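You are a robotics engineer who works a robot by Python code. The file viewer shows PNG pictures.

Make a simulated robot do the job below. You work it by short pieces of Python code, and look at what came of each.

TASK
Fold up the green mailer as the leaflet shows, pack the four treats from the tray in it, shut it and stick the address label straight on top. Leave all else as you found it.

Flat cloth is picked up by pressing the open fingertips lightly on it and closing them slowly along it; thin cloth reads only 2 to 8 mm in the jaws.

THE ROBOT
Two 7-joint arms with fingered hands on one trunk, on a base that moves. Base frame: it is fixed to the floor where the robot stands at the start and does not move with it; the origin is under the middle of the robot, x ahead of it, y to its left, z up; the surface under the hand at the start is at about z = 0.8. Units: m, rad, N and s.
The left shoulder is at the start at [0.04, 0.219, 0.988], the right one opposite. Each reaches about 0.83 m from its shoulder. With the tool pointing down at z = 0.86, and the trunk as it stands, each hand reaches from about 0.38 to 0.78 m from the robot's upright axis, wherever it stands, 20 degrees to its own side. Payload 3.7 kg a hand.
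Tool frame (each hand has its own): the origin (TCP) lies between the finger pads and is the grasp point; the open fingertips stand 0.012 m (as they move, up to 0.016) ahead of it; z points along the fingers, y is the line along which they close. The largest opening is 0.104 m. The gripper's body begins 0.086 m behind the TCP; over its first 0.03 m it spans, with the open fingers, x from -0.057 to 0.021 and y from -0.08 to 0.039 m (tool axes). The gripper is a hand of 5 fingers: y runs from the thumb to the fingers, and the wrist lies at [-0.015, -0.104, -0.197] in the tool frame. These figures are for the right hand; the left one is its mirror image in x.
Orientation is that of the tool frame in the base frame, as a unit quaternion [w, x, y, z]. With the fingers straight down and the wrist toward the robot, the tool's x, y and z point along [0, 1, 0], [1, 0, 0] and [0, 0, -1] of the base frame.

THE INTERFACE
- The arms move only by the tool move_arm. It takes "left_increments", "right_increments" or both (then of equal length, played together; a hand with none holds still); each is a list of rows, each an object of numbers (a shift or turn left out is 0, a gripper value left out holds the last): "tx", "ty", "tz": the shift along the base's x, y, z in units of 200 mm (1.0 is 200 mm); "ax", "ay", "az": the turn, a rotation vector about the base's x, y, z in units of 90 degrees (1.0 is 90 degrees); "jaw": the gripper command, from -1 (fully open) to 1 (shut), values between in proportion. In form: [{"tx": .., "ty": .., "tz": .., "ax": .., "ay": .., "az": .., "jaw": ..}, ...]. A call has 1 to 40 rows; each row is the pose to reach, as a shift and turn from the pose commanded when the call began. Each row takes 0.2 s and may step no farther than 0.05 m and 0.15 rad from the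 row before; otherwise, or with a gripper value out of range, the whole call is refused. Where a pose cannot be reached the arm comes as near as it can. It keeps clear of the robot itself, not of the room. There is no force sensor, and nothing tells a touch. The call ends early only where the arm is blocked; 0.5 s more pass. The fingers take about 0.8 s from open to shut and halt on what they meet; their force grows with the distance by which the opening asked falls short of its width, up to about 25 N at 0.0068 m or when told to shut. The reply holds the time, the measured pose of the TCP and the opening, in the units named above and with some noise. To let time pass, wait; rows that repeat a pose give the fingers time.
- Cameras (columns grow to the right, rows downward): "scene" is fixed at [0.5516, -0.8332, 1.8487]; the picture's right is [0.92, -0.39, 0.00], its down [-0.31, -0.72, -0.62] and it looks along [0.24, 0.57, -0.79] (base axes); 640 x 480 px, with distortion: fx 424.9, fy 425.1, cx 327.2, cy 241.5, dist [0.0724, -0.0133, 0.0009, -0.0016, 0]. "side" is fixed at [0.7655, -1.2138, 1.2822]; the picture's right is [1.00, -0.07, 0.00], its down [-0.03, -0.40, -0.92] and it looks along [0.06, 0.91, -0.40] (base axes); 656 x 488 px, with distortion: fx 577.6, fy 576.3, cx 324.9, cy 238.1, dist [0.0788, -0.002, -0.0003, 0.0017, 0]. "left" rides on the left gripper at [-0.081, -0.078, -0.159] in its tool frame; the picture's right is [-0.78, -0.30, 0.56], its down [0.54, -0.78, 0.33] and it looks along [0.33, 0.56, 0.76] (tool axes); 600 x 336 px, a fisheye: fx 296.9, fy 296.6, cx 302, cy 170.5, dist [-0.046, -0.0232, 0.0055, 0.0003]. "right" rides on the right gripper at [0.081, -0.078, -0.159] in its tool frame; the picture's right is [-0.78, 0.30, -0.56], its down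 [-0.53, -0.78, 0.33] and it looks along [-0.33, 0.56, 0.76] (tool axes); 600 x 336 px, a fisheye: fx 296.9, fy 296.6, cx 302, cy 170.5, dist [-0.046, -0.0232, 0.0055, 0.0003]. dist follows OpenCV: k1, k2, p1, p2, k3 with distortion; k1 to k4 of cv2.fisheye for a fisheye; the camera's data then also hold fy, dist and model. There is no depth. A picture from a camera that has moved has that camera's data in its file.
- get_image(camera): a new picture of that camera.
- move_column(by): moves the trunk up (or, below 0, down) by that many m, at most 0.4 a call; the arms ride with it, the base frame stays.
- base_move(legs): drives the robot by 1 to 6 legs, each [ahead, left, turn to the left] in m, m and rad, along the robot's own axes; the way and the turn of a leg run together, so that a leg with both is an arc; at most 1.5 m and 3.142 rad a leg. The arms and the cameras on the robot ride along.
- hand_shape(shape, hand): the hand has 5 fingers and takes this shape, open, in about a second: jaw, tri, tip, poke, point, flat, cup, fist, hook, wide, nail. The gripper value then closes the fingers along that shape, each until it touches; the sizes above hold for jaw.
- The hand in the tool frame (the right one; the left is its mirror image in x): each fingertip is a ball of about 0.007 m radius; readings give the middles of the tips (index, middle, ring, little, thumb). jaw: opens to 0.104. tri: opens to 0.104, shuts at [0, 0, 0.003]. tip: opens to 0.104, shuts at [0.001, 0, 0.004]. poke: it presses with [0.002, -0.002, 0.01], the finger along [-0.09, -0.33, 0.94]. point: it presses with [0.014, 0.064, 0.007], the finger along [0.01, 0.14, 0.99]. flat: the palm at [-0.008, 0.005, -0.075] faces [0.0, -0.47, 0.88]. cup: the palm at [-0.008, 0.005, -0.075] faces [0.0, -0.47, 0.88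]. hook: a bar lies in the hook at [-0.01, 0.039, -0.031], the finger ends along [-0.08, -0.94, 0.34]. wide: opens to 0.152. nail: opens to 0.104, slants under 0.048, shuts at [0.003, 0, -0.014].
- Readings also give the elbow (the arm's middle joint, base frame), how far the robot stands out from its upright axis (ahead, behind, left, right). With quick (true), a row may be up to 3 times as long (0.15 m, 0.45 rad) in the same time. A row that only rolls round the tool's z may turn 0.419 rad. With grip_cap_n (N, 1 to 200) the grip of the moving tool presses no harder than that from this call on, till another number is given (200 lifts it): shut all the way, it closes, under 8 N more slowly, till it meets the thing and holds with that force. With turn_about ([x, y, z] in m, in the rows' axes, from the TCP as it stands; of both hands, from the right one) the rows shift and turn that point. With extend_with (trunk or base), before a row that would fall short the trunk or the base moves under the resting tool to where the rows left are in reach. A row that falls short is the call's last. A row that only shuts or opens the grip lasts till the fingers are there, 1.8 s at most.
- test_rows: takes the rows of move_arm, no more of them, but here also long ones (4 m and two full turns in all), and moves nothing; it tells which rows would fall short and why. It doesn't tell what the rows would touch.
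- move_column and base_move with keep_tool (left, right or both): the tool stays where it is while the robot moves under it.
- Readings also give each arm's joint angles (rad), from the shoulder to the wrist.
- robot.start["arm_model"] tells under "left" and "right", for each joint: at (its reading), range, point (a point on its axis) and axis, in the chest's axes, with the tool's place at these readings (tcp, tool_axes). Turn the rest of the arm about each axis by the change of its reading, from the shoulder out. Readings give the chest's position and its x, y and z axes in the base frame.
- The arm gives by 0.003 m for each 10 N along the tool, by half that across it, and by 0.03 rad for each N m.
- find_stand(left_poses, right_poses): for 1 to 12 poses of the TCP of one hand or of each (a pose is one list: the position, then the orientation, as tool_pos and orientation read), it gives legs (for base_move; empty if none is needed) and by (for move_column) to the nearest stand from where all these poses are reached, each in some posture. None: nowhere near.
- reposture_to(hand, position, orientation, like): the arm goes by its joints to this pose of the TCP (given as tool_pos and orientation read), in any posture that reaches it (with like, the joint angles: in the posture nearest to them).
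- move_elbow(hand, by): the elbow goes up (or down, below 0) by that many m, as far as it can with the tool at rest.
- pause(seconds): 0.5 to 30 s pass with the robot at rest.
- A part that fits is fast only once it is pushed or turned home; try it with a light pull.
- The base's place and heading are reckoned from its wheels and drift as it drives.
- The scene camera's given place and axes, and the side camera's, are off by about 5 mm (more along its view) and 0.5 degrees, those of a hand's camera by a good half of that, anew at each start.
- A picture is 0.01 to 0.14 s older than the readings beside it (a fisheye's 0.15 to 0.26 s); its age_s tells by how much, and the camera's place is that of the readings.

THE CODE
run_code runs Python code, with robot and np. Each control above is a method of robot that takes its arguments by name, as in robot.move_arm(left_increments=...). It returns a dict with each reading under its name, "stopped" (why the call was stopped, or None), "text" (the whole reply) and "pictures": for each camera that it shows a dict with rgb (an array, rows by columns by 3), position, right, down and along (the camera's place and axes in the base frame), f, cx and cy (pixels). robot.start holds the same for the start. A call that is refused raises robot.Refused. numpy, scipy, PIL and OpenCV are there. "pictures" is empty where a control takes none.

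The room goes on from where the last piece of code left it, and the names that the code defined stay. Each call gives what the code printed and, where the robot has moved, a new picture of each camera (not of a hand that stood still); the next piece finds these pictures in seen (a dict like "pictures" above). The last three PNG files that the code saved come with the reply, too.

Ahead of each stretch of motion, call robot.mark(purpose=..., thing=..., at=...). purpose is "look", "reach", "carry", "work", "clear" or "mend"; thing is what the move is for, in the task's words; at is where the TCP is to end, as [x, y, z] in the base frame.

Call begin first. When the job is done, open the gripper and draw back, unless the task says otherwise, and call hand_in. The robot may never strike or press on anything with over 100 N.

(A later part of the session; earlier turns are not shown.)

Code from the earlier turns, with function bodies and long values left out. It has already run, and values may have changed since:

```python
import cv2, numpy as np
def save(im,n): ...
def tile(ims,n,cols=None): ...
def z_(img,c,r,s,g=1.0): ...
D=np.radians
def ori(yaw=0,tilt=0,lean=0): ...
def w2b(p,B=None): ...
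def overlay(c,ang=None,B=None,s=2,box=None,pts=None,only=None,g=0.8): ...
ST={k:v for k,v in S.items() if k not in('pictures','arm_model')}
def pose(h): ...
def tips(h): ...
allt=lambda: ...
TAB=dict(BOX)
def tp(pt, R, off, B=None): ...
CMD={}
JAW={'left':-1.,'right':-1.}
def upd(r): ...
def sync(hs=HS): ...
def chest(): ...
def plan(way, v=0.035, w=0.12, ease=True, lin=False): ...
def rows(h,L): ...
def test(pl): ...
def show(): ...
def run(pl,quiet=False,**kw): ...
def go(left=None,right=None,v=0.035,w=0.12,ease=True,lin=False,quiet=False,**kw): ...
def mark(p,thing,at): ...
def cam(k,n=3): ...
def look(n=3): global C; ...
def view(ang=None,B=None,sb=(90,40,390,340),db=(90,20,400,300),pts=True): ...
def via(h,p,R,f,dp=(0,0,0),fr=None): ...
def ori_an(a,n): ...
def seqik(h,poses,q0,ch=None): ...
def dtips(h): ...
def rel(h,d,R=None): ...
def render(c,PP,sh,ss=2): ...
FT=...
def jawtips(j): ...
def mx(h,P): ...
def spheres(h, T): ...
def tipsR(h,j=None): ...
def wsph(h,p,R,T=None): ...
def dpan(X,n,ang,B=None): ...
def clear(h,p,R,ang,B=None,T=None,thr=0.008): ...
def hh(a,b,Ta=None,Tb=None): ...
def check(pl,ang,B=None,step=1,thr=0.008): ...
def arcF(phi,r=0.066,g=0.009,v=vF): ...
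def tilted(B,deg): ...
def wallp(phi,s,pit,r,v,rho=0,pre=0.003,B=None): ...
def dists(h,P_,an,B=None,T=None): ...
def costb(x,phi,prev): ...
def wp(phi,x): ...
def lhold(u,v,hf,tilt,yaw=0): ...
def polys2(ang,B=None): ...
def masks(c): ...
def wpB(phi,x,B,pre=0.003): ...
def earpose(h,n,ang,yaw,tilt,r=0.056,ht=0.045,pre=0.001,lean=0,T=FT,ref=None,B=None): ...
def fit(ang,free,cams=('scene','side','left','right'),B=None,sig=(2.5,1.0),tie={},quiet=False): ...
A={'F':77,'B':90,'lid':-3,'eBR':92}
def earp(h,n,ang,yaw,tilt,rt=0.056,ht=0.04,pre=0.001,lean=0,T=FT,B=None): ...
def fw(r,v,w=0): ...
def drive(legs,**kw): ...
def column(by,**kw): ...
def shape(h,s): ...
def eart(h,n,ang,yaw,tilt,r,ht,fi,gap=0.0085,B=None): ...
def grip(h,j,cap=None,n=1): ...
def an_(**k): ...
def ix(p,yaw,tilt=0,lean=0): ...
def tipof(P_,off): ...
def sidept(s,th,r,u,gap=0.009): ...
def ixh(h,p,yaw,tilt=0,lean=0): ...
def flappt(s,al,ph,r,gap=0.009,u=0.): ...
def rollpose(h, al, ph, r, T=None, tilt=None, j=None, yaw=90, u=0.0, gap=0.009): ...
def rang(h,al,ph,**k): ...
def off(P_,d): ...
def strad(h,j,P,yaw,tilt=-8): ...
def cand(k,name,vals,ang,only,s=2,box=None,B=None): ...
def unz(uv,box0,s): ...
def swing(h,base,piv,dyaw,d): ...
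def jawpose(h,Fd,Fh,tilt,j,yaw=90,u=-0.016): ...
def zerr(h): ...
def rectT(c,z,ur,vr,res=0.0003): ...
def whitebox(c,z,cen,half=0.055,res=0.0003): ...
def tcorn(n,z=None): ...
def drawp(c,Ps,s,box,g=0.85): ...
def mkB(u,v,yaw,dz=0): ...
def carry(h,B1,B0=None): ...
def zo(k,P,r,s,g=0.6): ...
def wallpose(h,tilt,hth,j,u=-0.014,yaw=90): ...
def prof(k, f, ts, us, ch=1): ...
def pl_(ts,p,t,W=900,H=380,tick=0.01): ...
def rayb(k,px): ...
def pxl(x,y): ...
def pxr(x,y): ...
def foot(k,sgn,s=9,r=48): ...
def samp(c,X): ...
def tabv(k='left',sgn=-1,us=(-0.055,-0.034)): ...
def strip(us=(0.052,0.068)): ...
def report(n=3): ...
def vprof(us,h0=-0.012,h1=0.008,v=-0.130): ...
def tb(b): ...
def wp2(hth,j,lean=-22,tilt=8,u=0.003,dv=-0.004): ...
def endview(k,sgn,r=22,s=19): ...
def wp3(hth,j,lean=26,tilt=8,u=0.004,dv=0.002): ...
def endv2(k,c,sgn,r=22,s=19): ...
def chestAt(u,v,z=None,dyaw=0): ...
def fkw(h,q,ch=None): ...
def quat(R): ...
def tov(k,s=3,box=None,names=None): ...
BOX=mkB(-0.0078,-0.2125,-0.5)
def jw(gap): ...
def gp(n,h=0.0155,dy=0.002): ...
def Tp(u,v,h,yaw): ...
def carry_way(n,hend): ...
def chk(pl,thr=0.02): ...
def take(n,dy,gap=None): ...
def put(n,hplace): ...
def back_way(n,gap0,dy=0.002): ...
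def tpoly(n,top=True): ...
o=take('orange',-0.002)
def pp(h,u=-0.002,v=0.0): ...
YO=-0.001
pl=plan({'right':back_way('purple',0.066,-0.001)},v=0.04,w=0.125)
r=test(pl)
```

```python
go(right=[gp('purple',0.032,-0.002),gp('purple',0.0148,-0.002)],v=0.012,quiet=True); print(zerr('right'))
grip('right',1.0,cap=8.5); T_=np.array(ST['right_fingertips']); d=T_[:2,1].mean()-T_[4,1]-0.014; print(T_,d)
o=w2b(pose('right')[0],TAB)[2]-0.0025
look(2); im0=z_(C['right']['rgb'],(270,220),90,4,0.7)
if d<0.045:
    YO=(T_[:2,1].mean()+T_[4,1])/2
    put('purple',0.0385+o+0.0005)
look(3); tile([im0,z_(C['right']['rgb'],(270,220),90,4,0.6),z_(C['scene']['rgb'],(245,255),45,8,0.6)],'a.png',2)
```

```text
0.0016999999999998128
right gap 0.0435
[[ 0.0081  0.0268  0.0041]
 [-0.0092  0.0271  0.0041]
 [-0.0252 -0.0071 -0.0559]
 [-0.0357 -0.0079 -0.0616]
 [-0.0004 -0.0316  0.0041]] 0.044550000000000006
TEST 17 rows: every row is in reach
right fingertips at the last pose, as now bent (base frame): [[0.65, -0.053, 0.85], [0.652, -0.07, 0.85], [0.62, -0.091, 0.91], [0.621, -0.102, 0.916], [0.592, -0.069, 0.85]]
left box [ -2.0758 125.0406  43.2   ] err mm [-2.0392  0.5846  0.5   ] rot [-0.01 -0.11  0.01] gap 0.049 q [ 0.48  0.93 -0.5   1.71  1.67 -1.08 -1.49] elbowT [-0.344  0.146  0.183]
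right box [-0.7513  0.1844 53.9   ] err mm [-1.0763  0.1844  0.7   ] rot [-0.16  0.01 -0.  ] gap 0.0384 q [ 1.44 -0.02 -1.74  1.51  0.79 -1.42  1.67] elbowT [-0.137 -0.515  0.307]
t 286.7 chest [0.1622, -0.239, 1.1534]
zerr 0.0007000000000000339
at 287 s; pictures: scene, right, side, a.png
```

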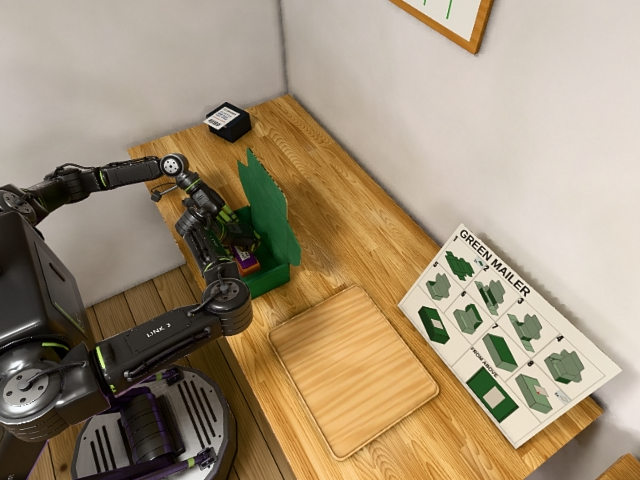

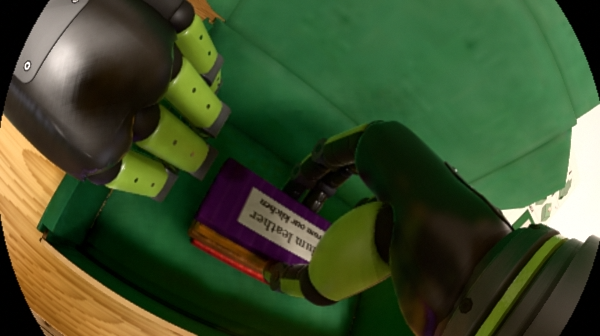

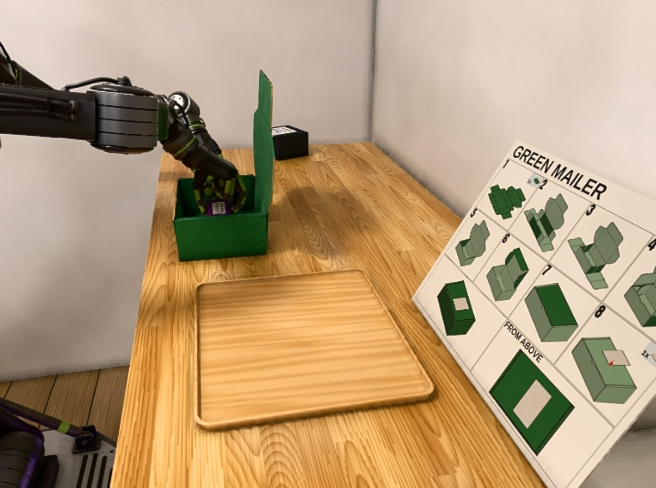

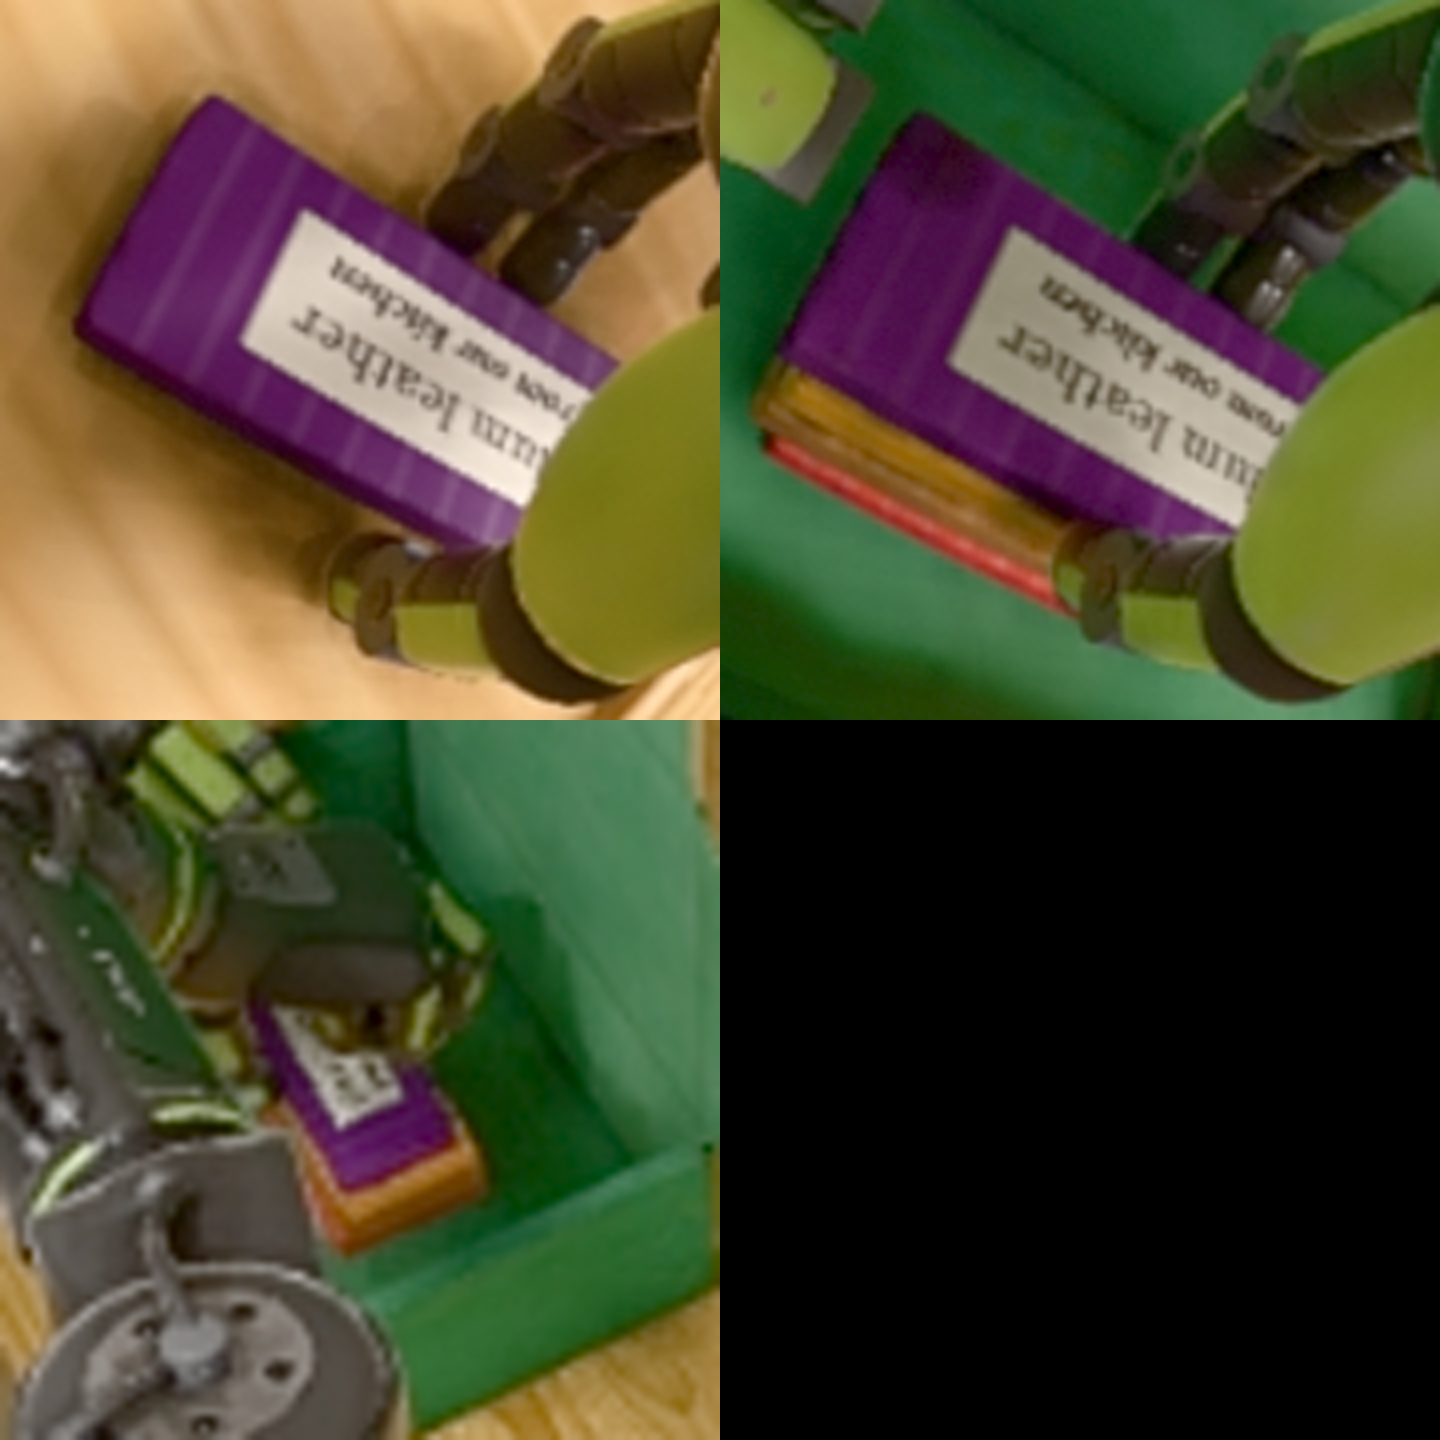

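```python
def lidpt(lam,s,w=0.):   # (u,h) of a point s along the lid, w towards its inside; lam: lid's lean to the robot from upright
    H0=np.array([0.081+0.084*np.cos(D(A['B'])),0.084]); l=D(lam)
    return H0+s*np.array([-np.sin(l),np.cos(l)])+w*np.array([-np.cos(l),-np.sin(l)])
def tuckpt(lam,th,a=0.076,n=0.):  # a from the crease, n outwards
    t=D(lam+th); return lidpt(lam,0.16)+a*np.array([-np.sin(t),np.cos(t)])+n*np.array([np.cos(t),np.sin(t)])
FD=np.array([0,0.883,0.47]); PN=np.array([0,-0.47,0.883])
def flatp(h,pt,pitch,yaw=0,ov=0.,dn=0.,roll=0):  # middle finger: point ov behind its tip, dn to the palm side, on pt
    return tp(pt,ori(yaw,28-pitch,roll),mx(h,FT[1]-ov*FD+dn*PN))
def tuckp(lam,th,pitch,dz=0.,v=0.0):
    q=tuckpt(lam,th); return flatp('right',[q[0],v,q[1]+dz],pitch,0,0.026,0.008)
def clapp(h,lam,thw,ang=30,ov=0.024,dv=0.,s=0.11,tipw=None):
    sg=1 if h=='left' else -1; f=np.array([np.cos(D(ang)),-sg*np.sin(D(ang)),0]); n=np.array([-np.sin(D(ang)),-sg*np.cos(D(ang)),0])
    R=ori_an(f,n)
    if tipw is None:
        q=lidpt(lam,s,0.0735*np.sin(D(thw))); return tp([q[0],sg*(0.1165+0.0735*np.cos(D(thw))+dv),q[1]],R,mx(h,FT[1]-ov*FD+0.008*PN))
    q=lidpt(lam,s,tipw*np.sin(D(thw))-0.0085*np.cos(D(thw))); return tp([q[0],sg*(0.1165+tipw*np.cos(D(thw))+0.0085*np.sin(D(thw))+dv),q[1]],R,mx(h,FT[1]))
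for uB,vB in((-0.61,-0.17),):
    chB=chestAt(uB,vB)
    EX=tp([0.0,-0.14,0.31],ori(0,10),[0,0,0])
    q=seqik('right',[('exit',EX)],ST['right_joint angles'])[-1]
    seqik('right',[('t0',tuckp(-4.5,0,12,0.015)),('t1',tuckp(10,45,3)),('t2',tuckp(10,105,-12)),('c0',clapp('right',-4,0,dv=0.02)),('c1',clapp('right',8,90,tipw=0.048)),('c2',clapp('right',52,90,tipw=0.048)),('push0',flatp('right',[-0.12,0,0.2],15)),('push1',flatp('right',[-0.085,0,0.10],12))],q,chB)
    EL=tp([-0.03,0.14,0.15],ori(-60,8,26),[0,0,0])
    q=seqik('left',[('exit',EL)],ST['left_joint angles'])[-1]
    seqik('left',[('c0',clapp('left',-4,0,dv=0.02)),('c1',clapp('left',8,90,tipw=0.048)),('c2',clapp('left',52,90,tipw=0.048)),('top',flatp('left',[0.04,0.0,0.135],25,-75,roll=-30)),('top2',flatp('left',[0.02,0.0,0.095],20,-70,roll=0))],q,chB)
```

```text
exit     [ 1.87  0.44 -1.44  1.95  1.09 -1.65  1.47] err 0.000 elb [-0.17 -0.66  0.44] wr [-0.15 -0.37  0.49]
t0       [ 1.75  0.34 -1.52  1.47  0.88 -1.32  1.21] err 0.000 elb [-0.27 -0.47  0.41] wr [-0.13 -0.21  0.45]
t1       [ 1.67  0.46 -1.64  2.03  0.56 -1.54  1.63] err 0.000 elb [-0.28 -0.51  0.38] wr [-0.25 -0.21  0.36]
t2       [ 1.46  0.41 -1.9   2.   -0.01 -1.58  1.88] err 0.000 elb [-0.27 -0.49  0.31] wr [-0.27 -0.21  0.22]
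c0       [ 1.27  0.94 -1.63  1.1   0.31  0.84  2.66] err 0.000 elb [-0.37 -0.63  0.29] wr [-0.1  -0.6   0.19]
c1       [ 1.08  1.13 -1.49  1.7   0.47  0.47  2.35] err 0.000 elb [-0.43 -0.66  0.28] wr [-0.19 -0.52  0.18]
c2       [ 0.79  1.15 -1.4   1.74  0.58  0.55  2.07] err 0.000 elb [-0.46 -0.67  0.25] wr [-0.25 -0.52  0.11]
push0    [ 1.36  0.39 -1.5   2.39  0.56 -1.98  1.75] err 0.000 elb [-0.27 -0.49  0.29] wr [-0.37 -0.21  0.33]
push1    [ 1.05  0.45 -1.6   2.19  0.11 -1.74  1.63] err 0.000 elb [-0.31 -0.5   0.21] wr [-0.34 -0.21  0.21]
exit     [ 0.47  1.17 -0.41  2.19  1.22 -0.97 -0.47] err 0.000 elb [-0.38  0.19  0.24] wr [-0.16  0.01  0.32]
c0       [ 0.67  0.52 -0.36  1.25  2.03 -0.85  0.28] err 0.000 elb [-0.38  0.21  0.15] wr [-0.09  0.18  0.19]
c1       [ 0.43  0.62 -0.49  1.77  1.82 -0.51  0.56] err 0.000 elb [-0.44  0.23  0.12] wr [-0.19  0.1   0.18]
c2       [ 0.15  0.58 -0.4   1.81  1.93 -0.52  0.27] err 0.000 elb [-0.51  0.22  0.09] wr [-0.24  0.1   0.11]
top      [ 1.42 -0.01 -0.82  0.33  1.64 -1.63 -1.04] err 0.083 elb [-0.25  0.04  0.32] wr [ 0.03 -0.02  0.33]
top2     [ 0.99  0.38 -0.88  1.24  1.39 -1.13 -0.7 ] err 0.000 elb [-0.31  0.16  0.2 ] wr [-0.06  0.01  0.24]
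at 287 s; pictures: none, as the robot has not moved
```

```python
mark('clear','purple treat in the mailer',EX[0])
grip('right',jw(0.055))
j=JAW['right']
wR=[pp(0.085)+(j,),pp(0.14,-0.006,-0.02)+(j,),via('right',EX[0],EX[1],0.75,(-0.008,0,0))+(j,),EX+(j,)]
wL=[rel('left',(-0.004,0,0.035))+(0.05,),rel('left',(-0.016,0.002,0.075))+(0.0,),via('left',EL[0],EL[1],0.9,(0,0,0.0),0.7)+(-0.2,),EL+(-0.3,)]
pl=plan({'left':wL,'right':wR},v=0.04,w=0.12); r=test(pl); print(len(pl['left']),r['text'][:60]); check(pl,A,thr=0.01)
assert 'every row' in r['text']
run(pl,grip_cap_n=200)
look(3); tile([z_(C['scene']['rgb'],(245,255),60,6,0.6),C['left']['rgb'],C['right']['rgb']],'a.png',2)
```

```text
right gap 0.0554
TEST 9 rows: every row is in reach
left fingertips at the last pose, as now bent (base frame): [[0.59, 0.041, 0.95], [0.602, 0.05, 0.957], [0.613, 0.058, 0.967], [0.618, 0.063, 0.985], [0.557, 0.097, 0.945]]
right fingertips at the last pose, as now bent (base frame): [[0.676, -0.19, 1.113], [0.679, -0.208, 1.113], [0.63, -0.231, 1.165], [0.629, -0.243, 1.171], [0.608, -0.208, 1.102]]
9 every row is in reach
left fingertips at the last pose, as n
0 f1/th 57  l:[] r:[]
1 f1/th 61  l:[] r:[]
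2 f1/th 80  l:[] r:[]
3 f1/th 106  l:[] r:[]
4 f1/th 137  l:[] r:[]
5 f1/f0 170  l:[] r:[]
6 f1/th 198  l:[] r:[]
7 f1/th 225  l:[] r:[]
8 wrist/cam 234  l:[] r:[]
left box [-31.1386 140.4633 149.7   ] err mm [-1.1386  0.4633 -0.3   ] rot [-0.07 -0.31 -0.22] gap 0.0673 q [ 0.45  1.18 -0.4   2.2   1.22 -0.96 -0.48] elbowT [-0.38   0.189  0.247]
right box [  -1.3532 -139.3461  309.6   ] err mm [-1.3532  0.6539 -0.4   ] rot [-0.27  0.17  0.01] gap 0.0554 q [ 1.86  0.44 -1.43  1.96  1.09 -1.66  1.47] elbowT [-0.173 -0.655  0.44 ]
t 291.4 chest [0.1627, -0.24, 1.1552]
at 291 s; pictures: scene, right, left, side, a.png
```

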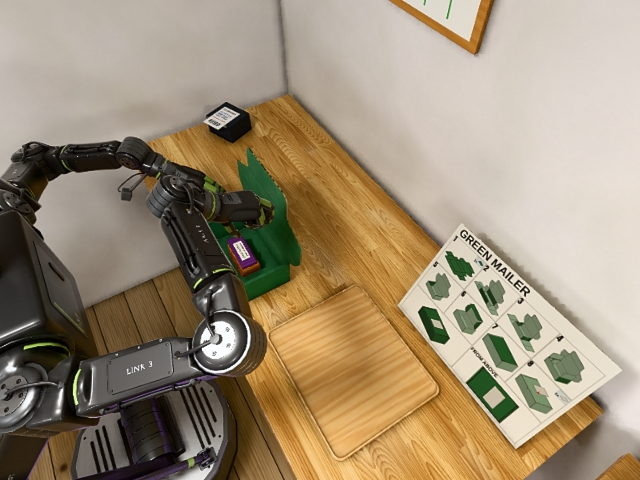

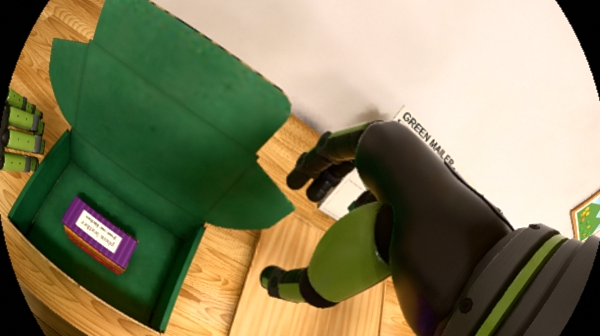

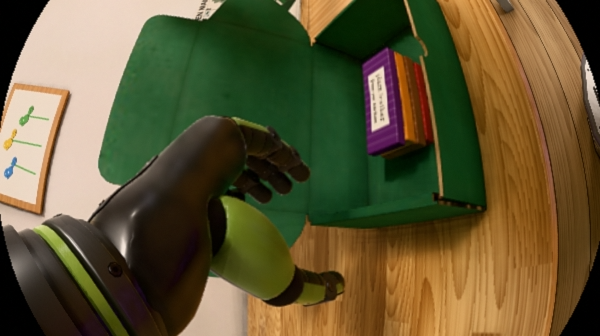

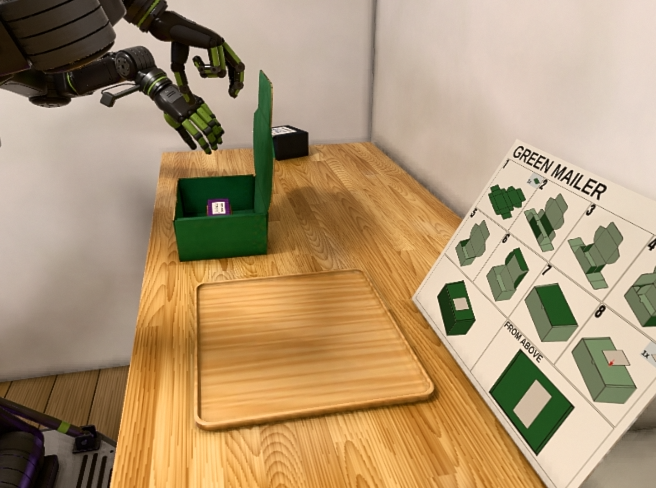

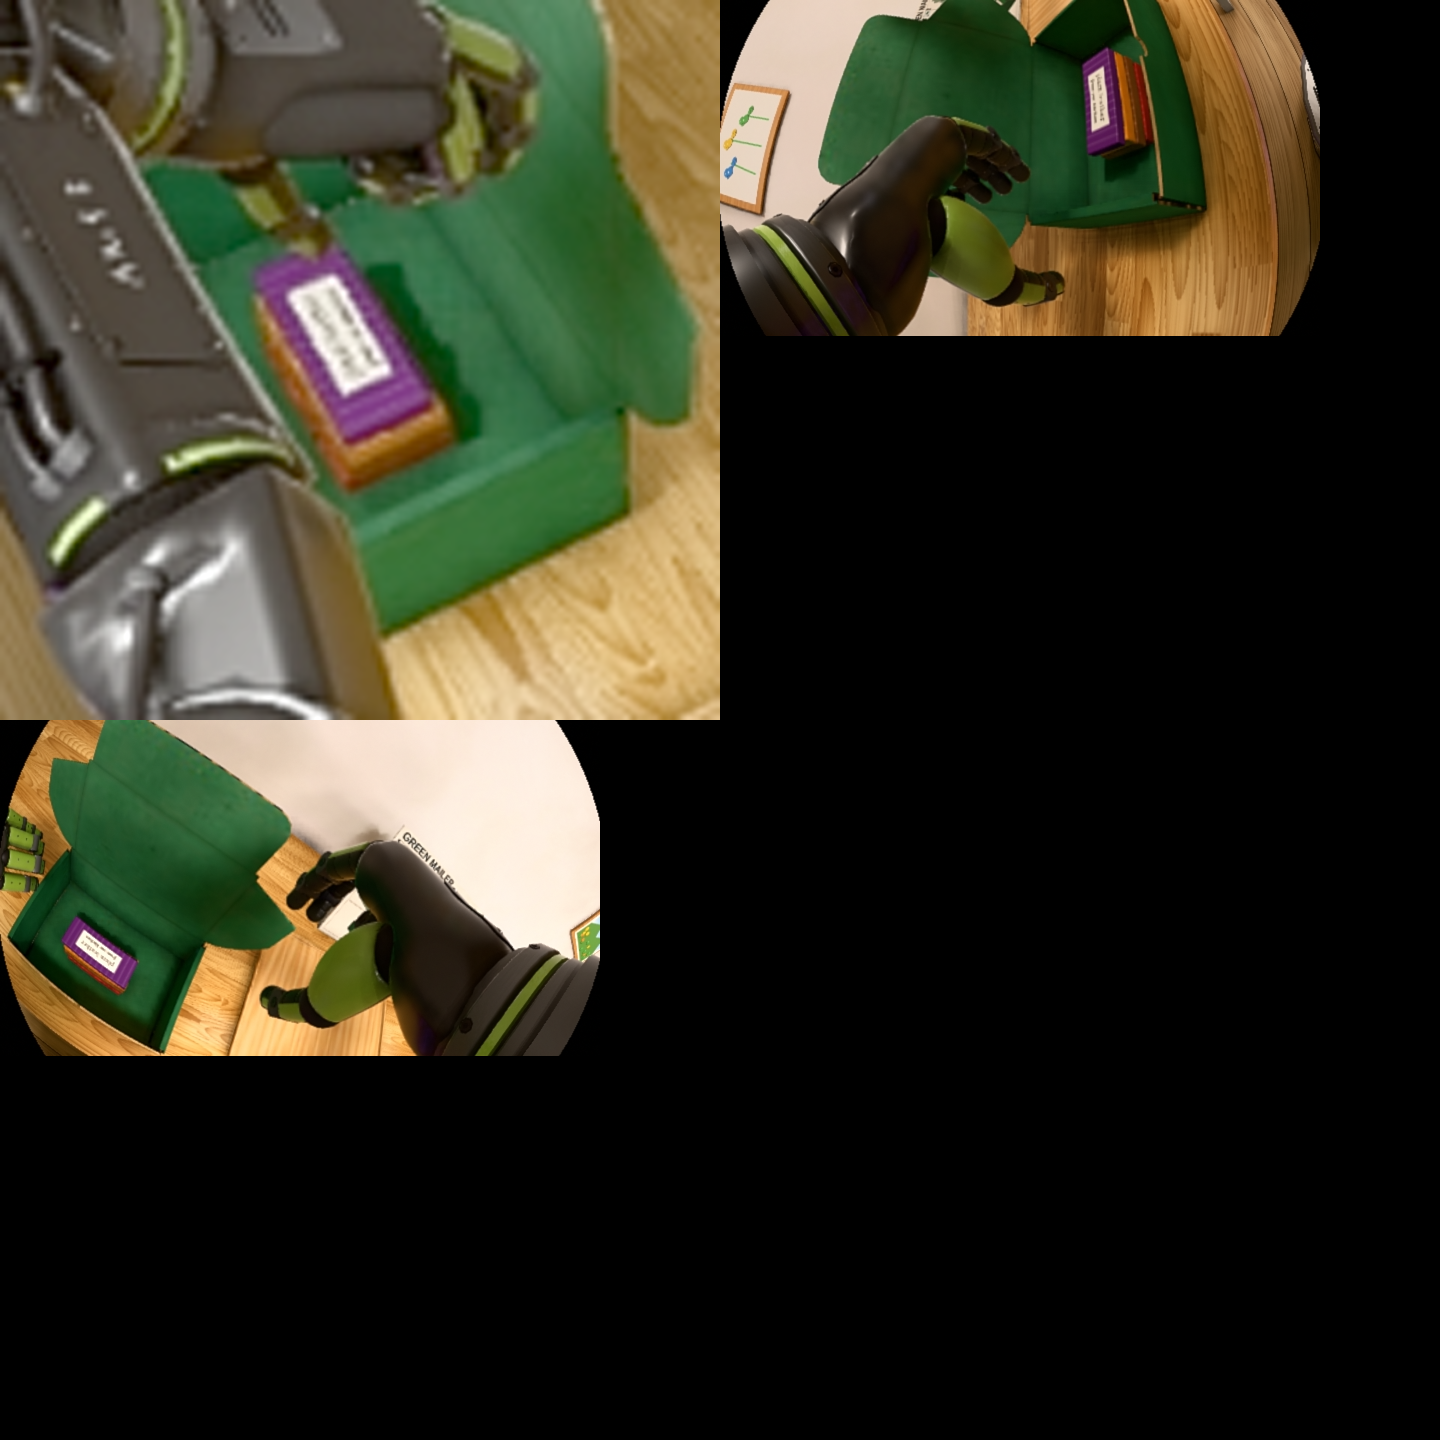

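```python
look(4)
a1,b1=fit(A,['u','v','yaw'],('left','right'),BOX); a2,b2=fit(A,['u','v','yaw'],('scene','side'),BOX)
p0=w2b(np.r_[ST['robot x, y, heading'][:2],0],TAB)
mark('reach','tuck of the mailer lid',tuckp(-4.5,0,12,0.015)[0])
drive([[float(-0.61-p0[0]),float(-0.17-p0[1]),0.0]])
shape('right','flat'); shape('left','flat'); show()
print(w2b(np.r_[ST['robot x, y, heading'][:2],0],TAB))
look(4)
a3,b3=fit(A,['u','v','yaw'],('left','right'),BOX); a4,b4=fit(A,['u','v','yaw'],('scene','side'),BOX)
view(A,b3)
```

```text
cost 109 {} T mm [  -8.  -212.2    0. ] yaw -0.58 pitch 0.0 roll 0.0
cost 158 {} T mm [  -8.8 -214.     0. ] yaw -1.47 pitch 0.0 roll 0.0
base [ 0.1603 -0.2454  0.147 ] -> [0.0218, -0.1077, 0.148]
left box [-146.553   290.7734  150.2   ] err mm [ 0.2561 -0.3382  0.    ] rot [-0.11 -0.05  0.01] gap 0.096 q [ 0.45  1.18 -0.4   2.2   1.22 -0.96 -0.48] elbowT [-0.496  0.34   0.25 ]
right box [-117.2597   10.3253  309.4   ] err mm [ 0.3415 -0.451  -0.2   ] rot [0. 0. 0.] gap 0.096 q [ 1.86  0.44 -1.43  1.96  1.09 -1.66  1.47] elbowT [-0.286 -0.505  0.44 ]
t 295.4 chest [0.0249, -0.1077, 1.1548]
[-0.6104 -0.1676 -0.8015]
cost 44 {} T mm [  -5.7 -212.6    0. ] yaw 0.06 pitch 0.0 roll 0.0
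cost 187 {} T mm [  -8.7 -215.4    0. ] yaw -1.39 pitch 0.0 roll 0.0
at 295 s; pictures: scene, right, left, side, a.png, b.png
```

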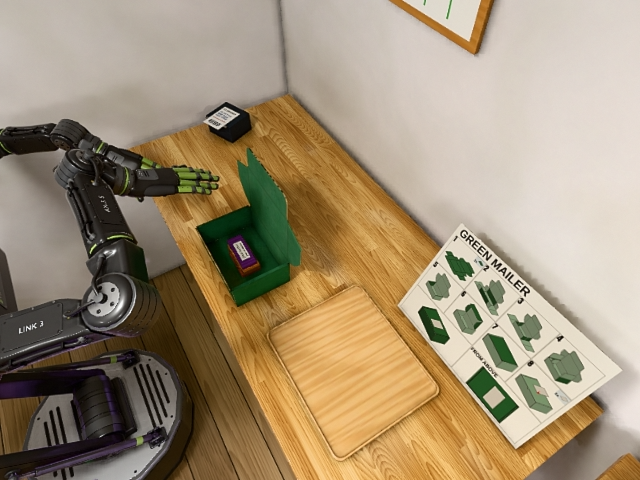

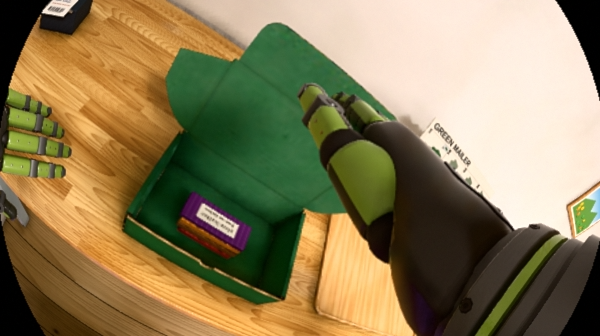

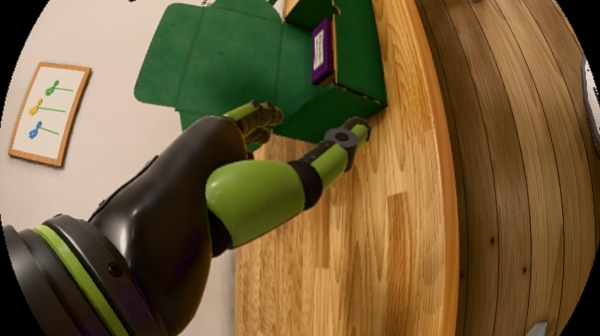

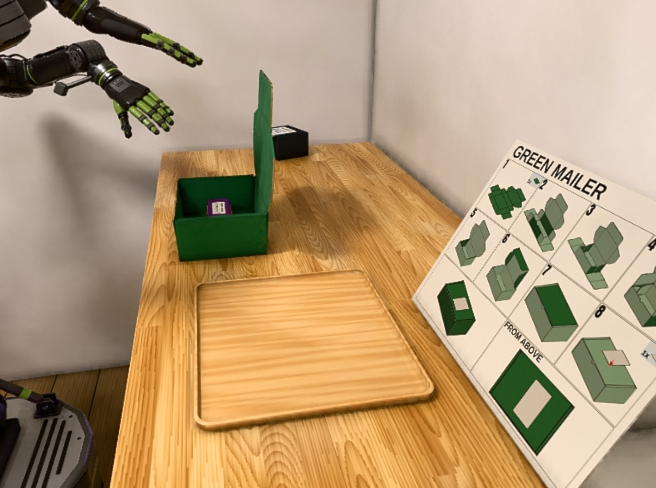

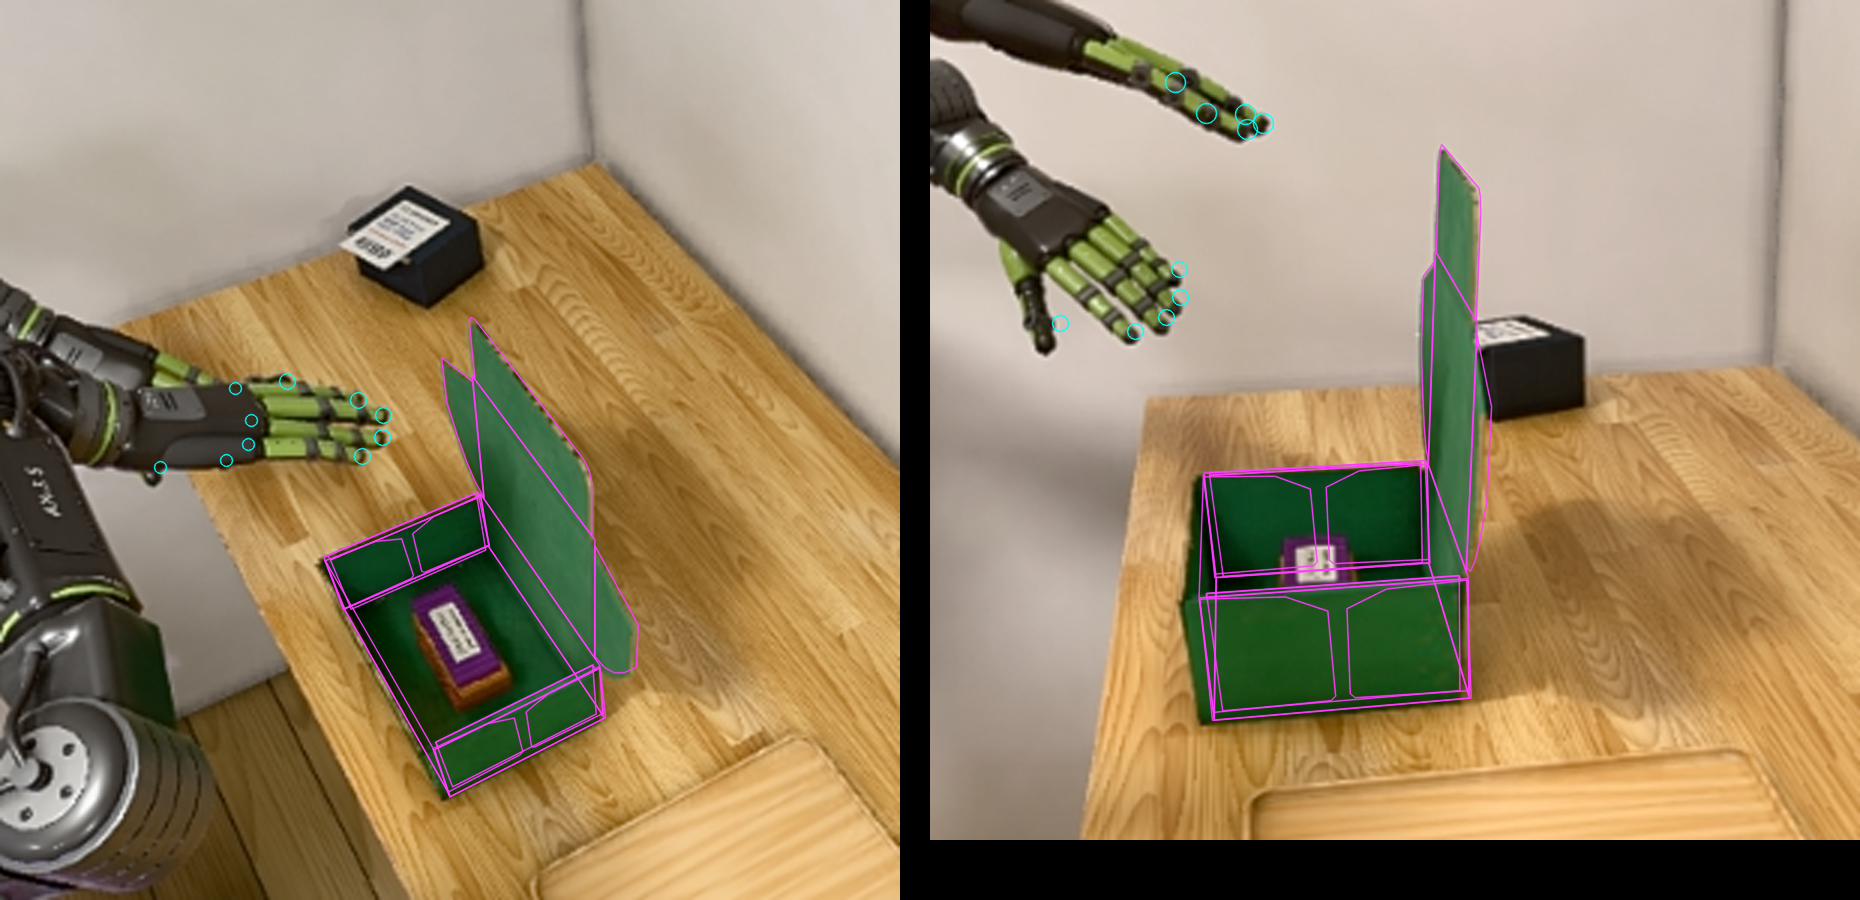

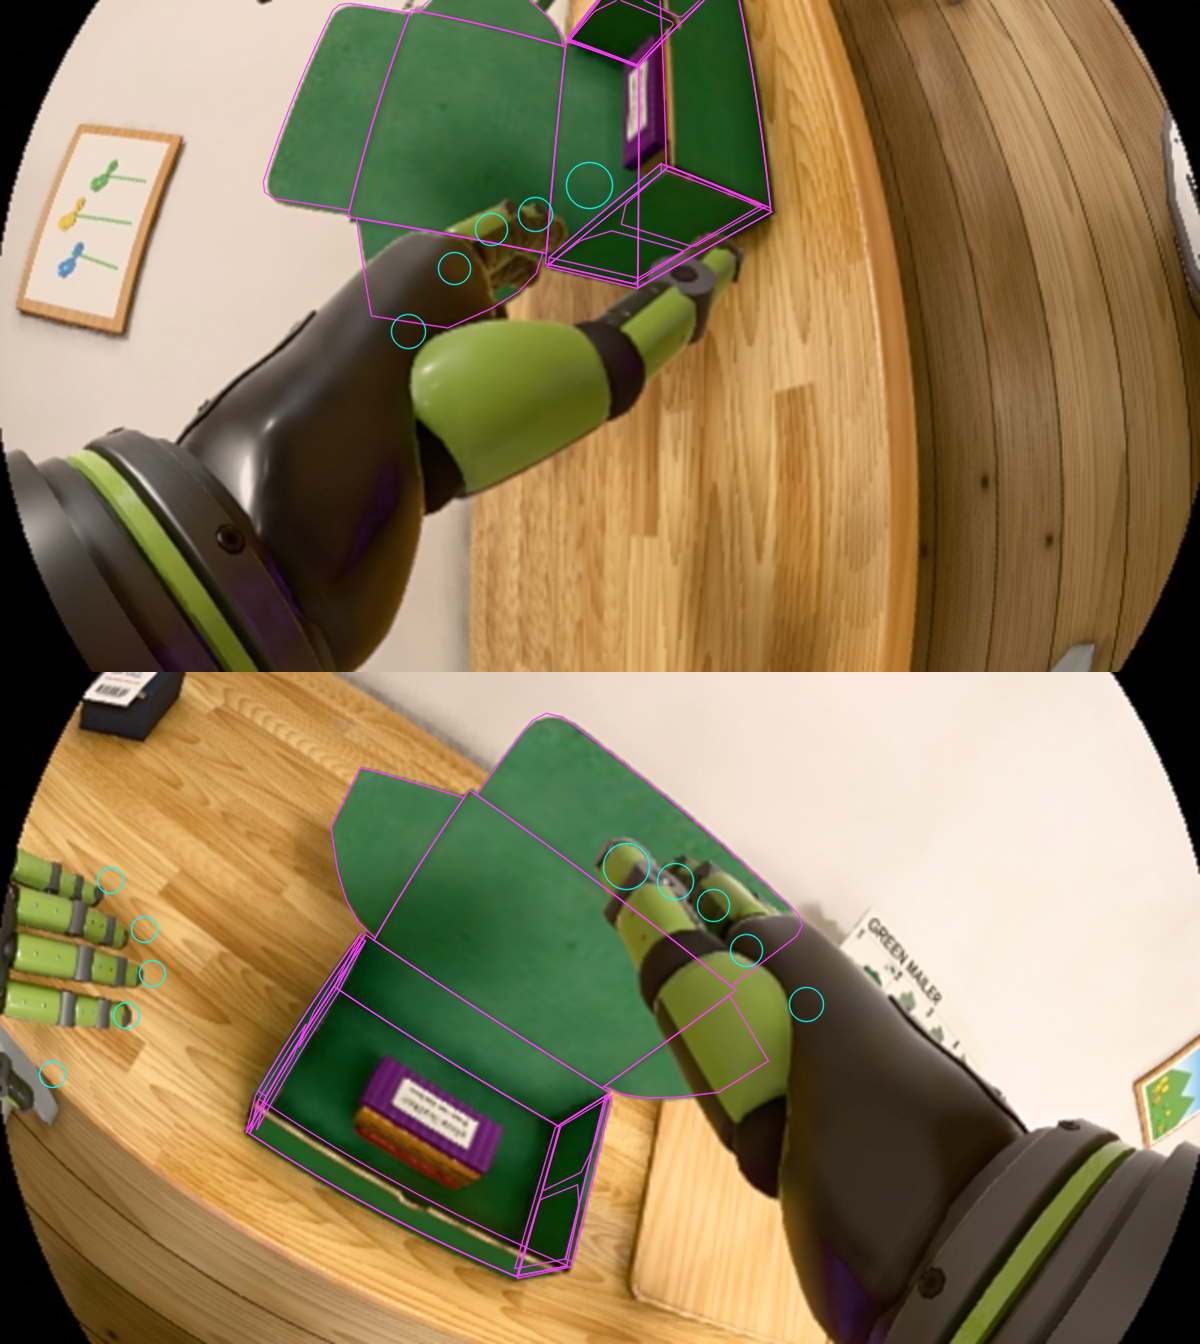

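```python
print(ST['left_fingertips'],ST['right_fingertips'])
look(4)
a3,b3=fit(A,['u','v','yaw','B','lid','F','tuck'],('left','right','scene','side'),b3)
view(a3,b3)
```

```text
[[-0.0114, 0.0911, -0.0189], [0.011, 0.1041, -0.0174], [0.0318, 0.096, -0.0206], [0.0524, 0.071, -0.0317], [-0.0446, 0.0535, -0.0457]] [[0.0116, 0.0953, -0.0241], [-0.011, 0.1054, -0.019], [-0.0323, 0.0954, -0.0198], [-0.0555, 0.0753, -0.0355], [0.0401, 0.0572, -0.0471]]
cost 235 {'B': '90.6(0)', 'lid': '-6.2(0)', 'F': '86.0(0)', 'tuck': '3.8(0)'} T mm [  -6.6 -213.3    0. ] yaw -1.44 pitch 0.0 roll 0.0
at 295 s; pictures: a.png, b.png
```

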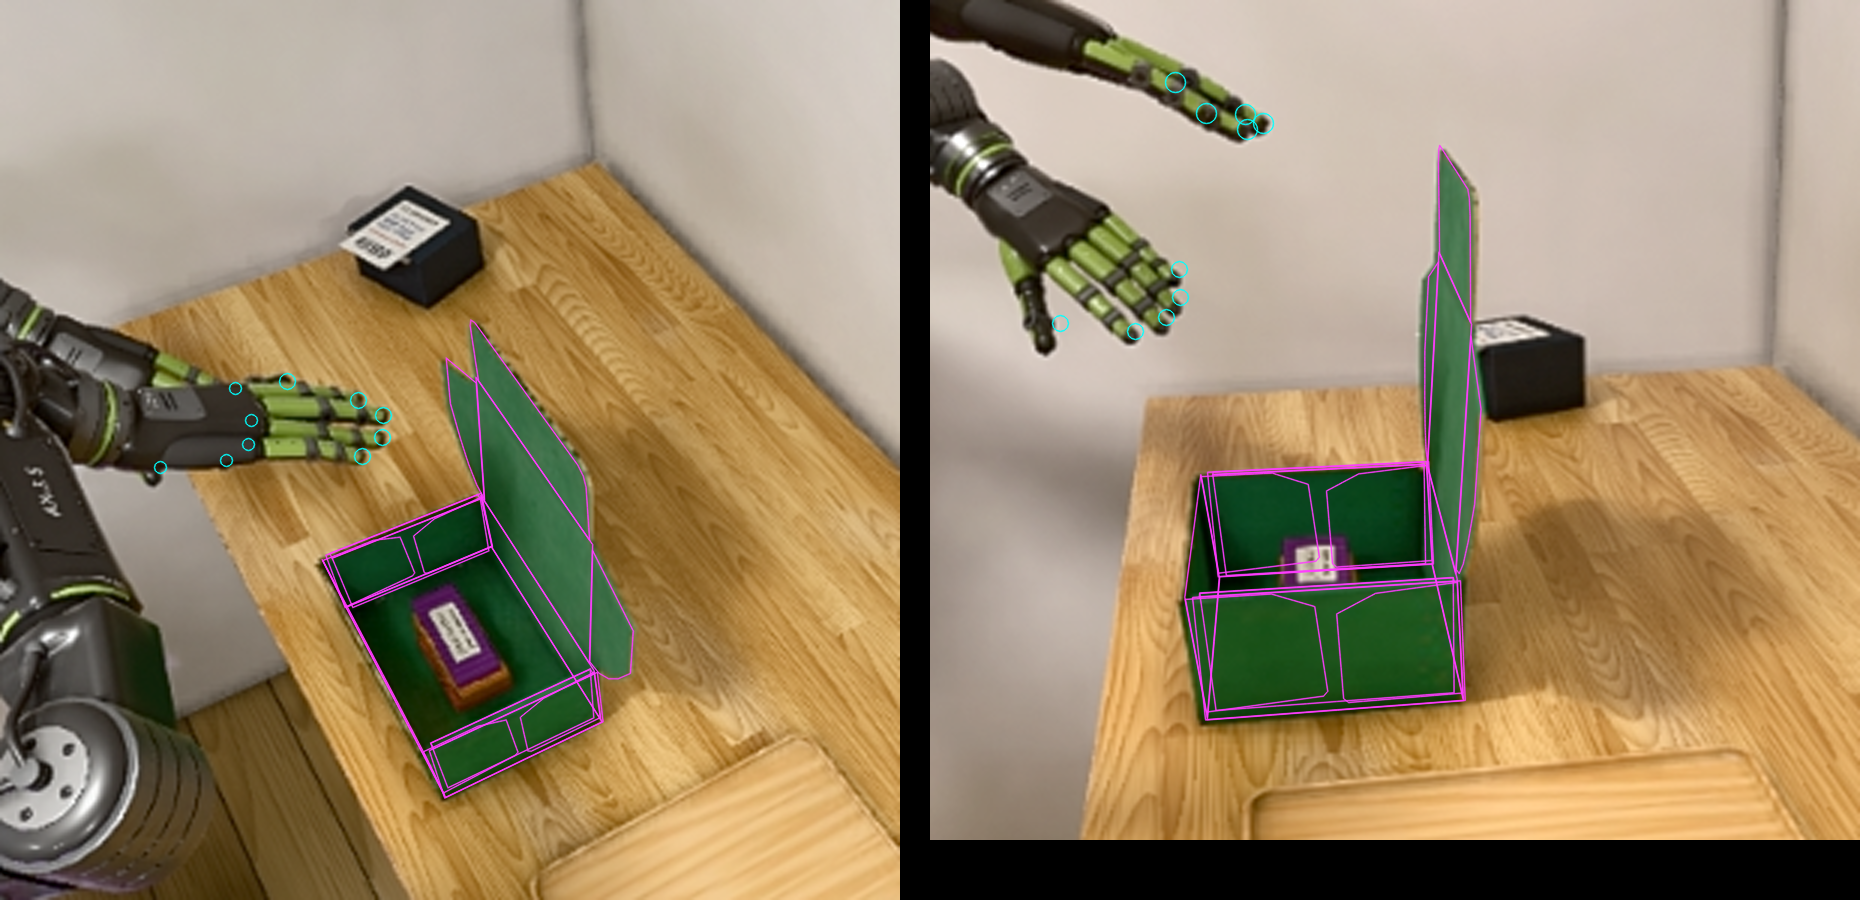

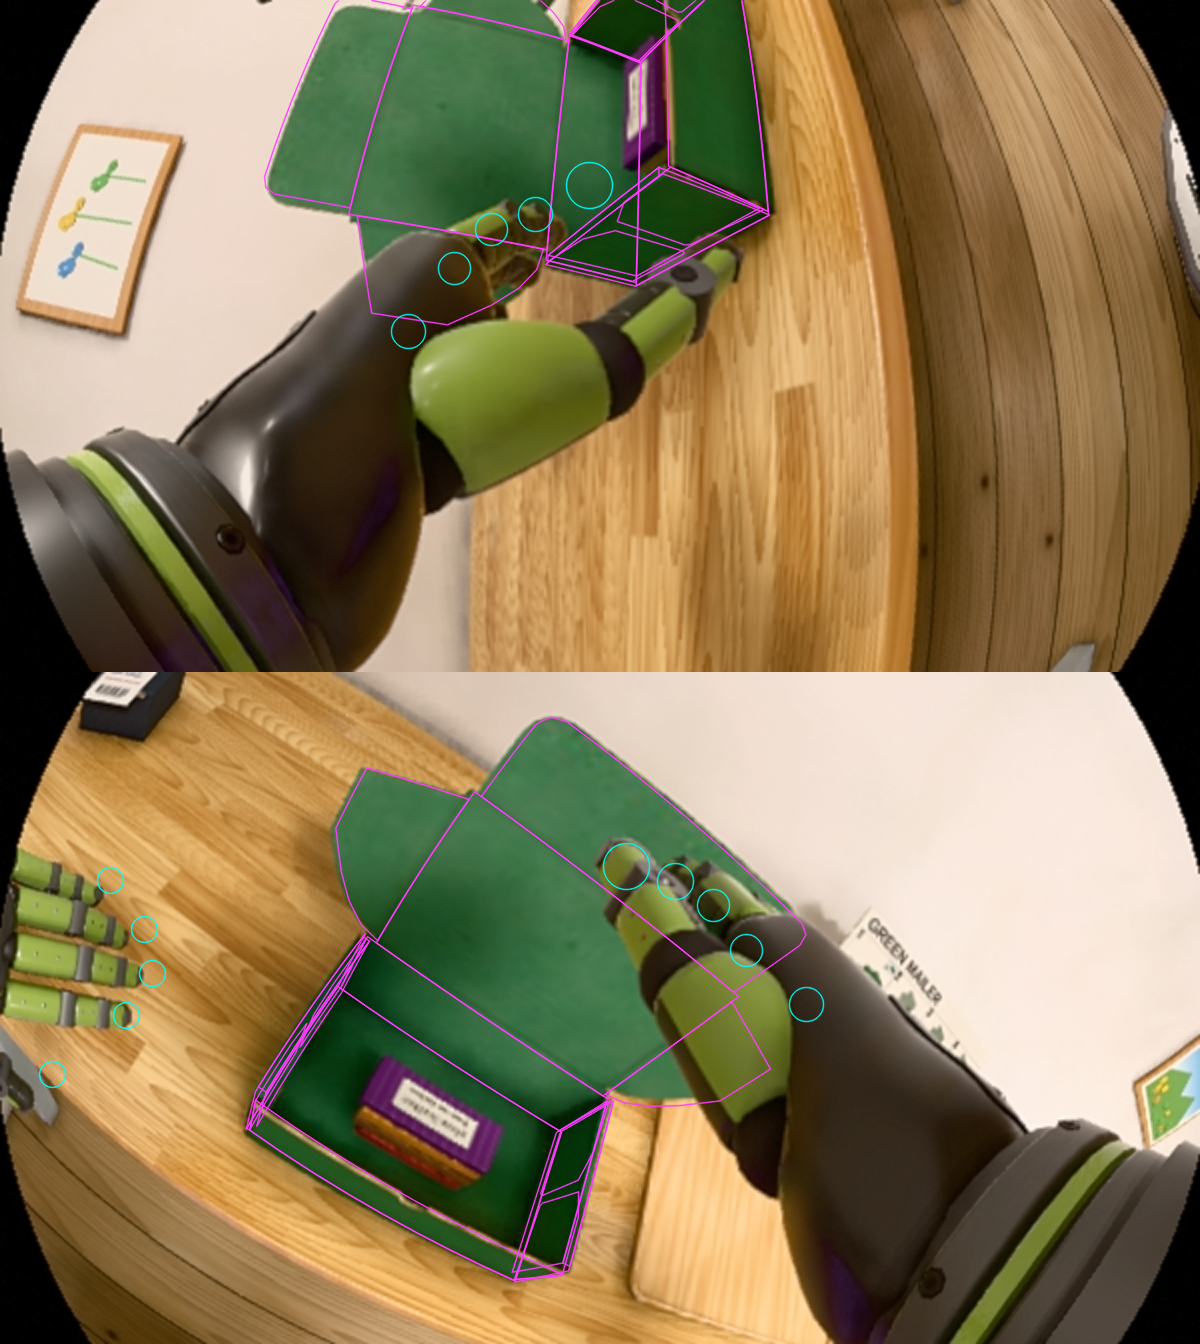

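```python
BOX=mkB(-0.0068,-0.213,-0.4); A['F']=87.5
mark('reach','tuck of the mailer lid',tuckp(-4.5,0,14,-0.002)[0])
S0_=tuckp(-4.5,0,14,0.016)
pl=plan({'right':[via('right',S0_[0],S0_[1],0.55,(0,0,0.008)),S0_,tuckp(-4.5,0,14,0.001)]},v=0.03,w=0.1)
r=test(pl); assert 'every row' in r['text']; check(pl,A,thr=0.012)
run(pl)
look(3); print(ST['right_fingertips'])
a,b=fit(A,['lid','tuck'],('side','scene'),BOX)
tile([overlay(C['side'],a,BOX,s=4,box=(150,20,350,220),pts=tips('right')),overlay(C['right'],a,BOX,s=2,box=(130,0,530,336))],'a.png',2)
```

```text
TEST 7 rows: every row is in reach
right fingertips at the last pose, as now bent (base frame): [[0.738, -0.026, 1.126], [0.752, -0.047, 1.124], [0.744, -0.069, 1.122], [0.724, -0.095, 1.132], [0.691, -0.004, 1.139]]
0 f1/th 225  r:[]
1 f2/th 232  r:[]
2 f2/th 240  r:[]
3 palm/cam 243  r:[]
4 f3/cam 239  r:[]
5 f1/cam 230  r:['tuck-f2 11']
6 f1/cam 219  r:['tuck-f2 -0']
left box [-147.1616  291.4365  150.3   ] err mm [ 0.1426 -0.4239  0.1   ] rot [0.09 0.13 0.03] gap 0.096 q [ 0.44  1.18 -0.4   2.2   1.22 -0.95 -0.48] elbowT [-0.499  0.34   0.249]
right box [ 31.0252  11.2377 278.5   ] err mm [ 0.7568 -0.1623  0.6275] rot [-0.1   0.08  0.19] gap 0.096 q [ 1.73  0.33 -1.5   1.46  0.89 -1.33  1.19] elbowT [-0.265 -0.473  0.405]
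t 297.3 chest [0.0257, -0.1081, 1.1568]
[[0.0116, 0.0953, -0.0241], [-0.011, 0.1054, -0.019], [-0.0323, 0.0954, -0.0198], [-0.0555, 0.0753, -0.0355], [0.0401, 0.0572, -0.0471]]
cost 184 {'lid': '-2.4(0)', 'tuck': '0.5(0)'} T mm [  -6.8 -213.     0. ] yaw -0.40 pitch 0.0 roll 0.0
at 297 s; pictures: scene, right, side, a.png
```

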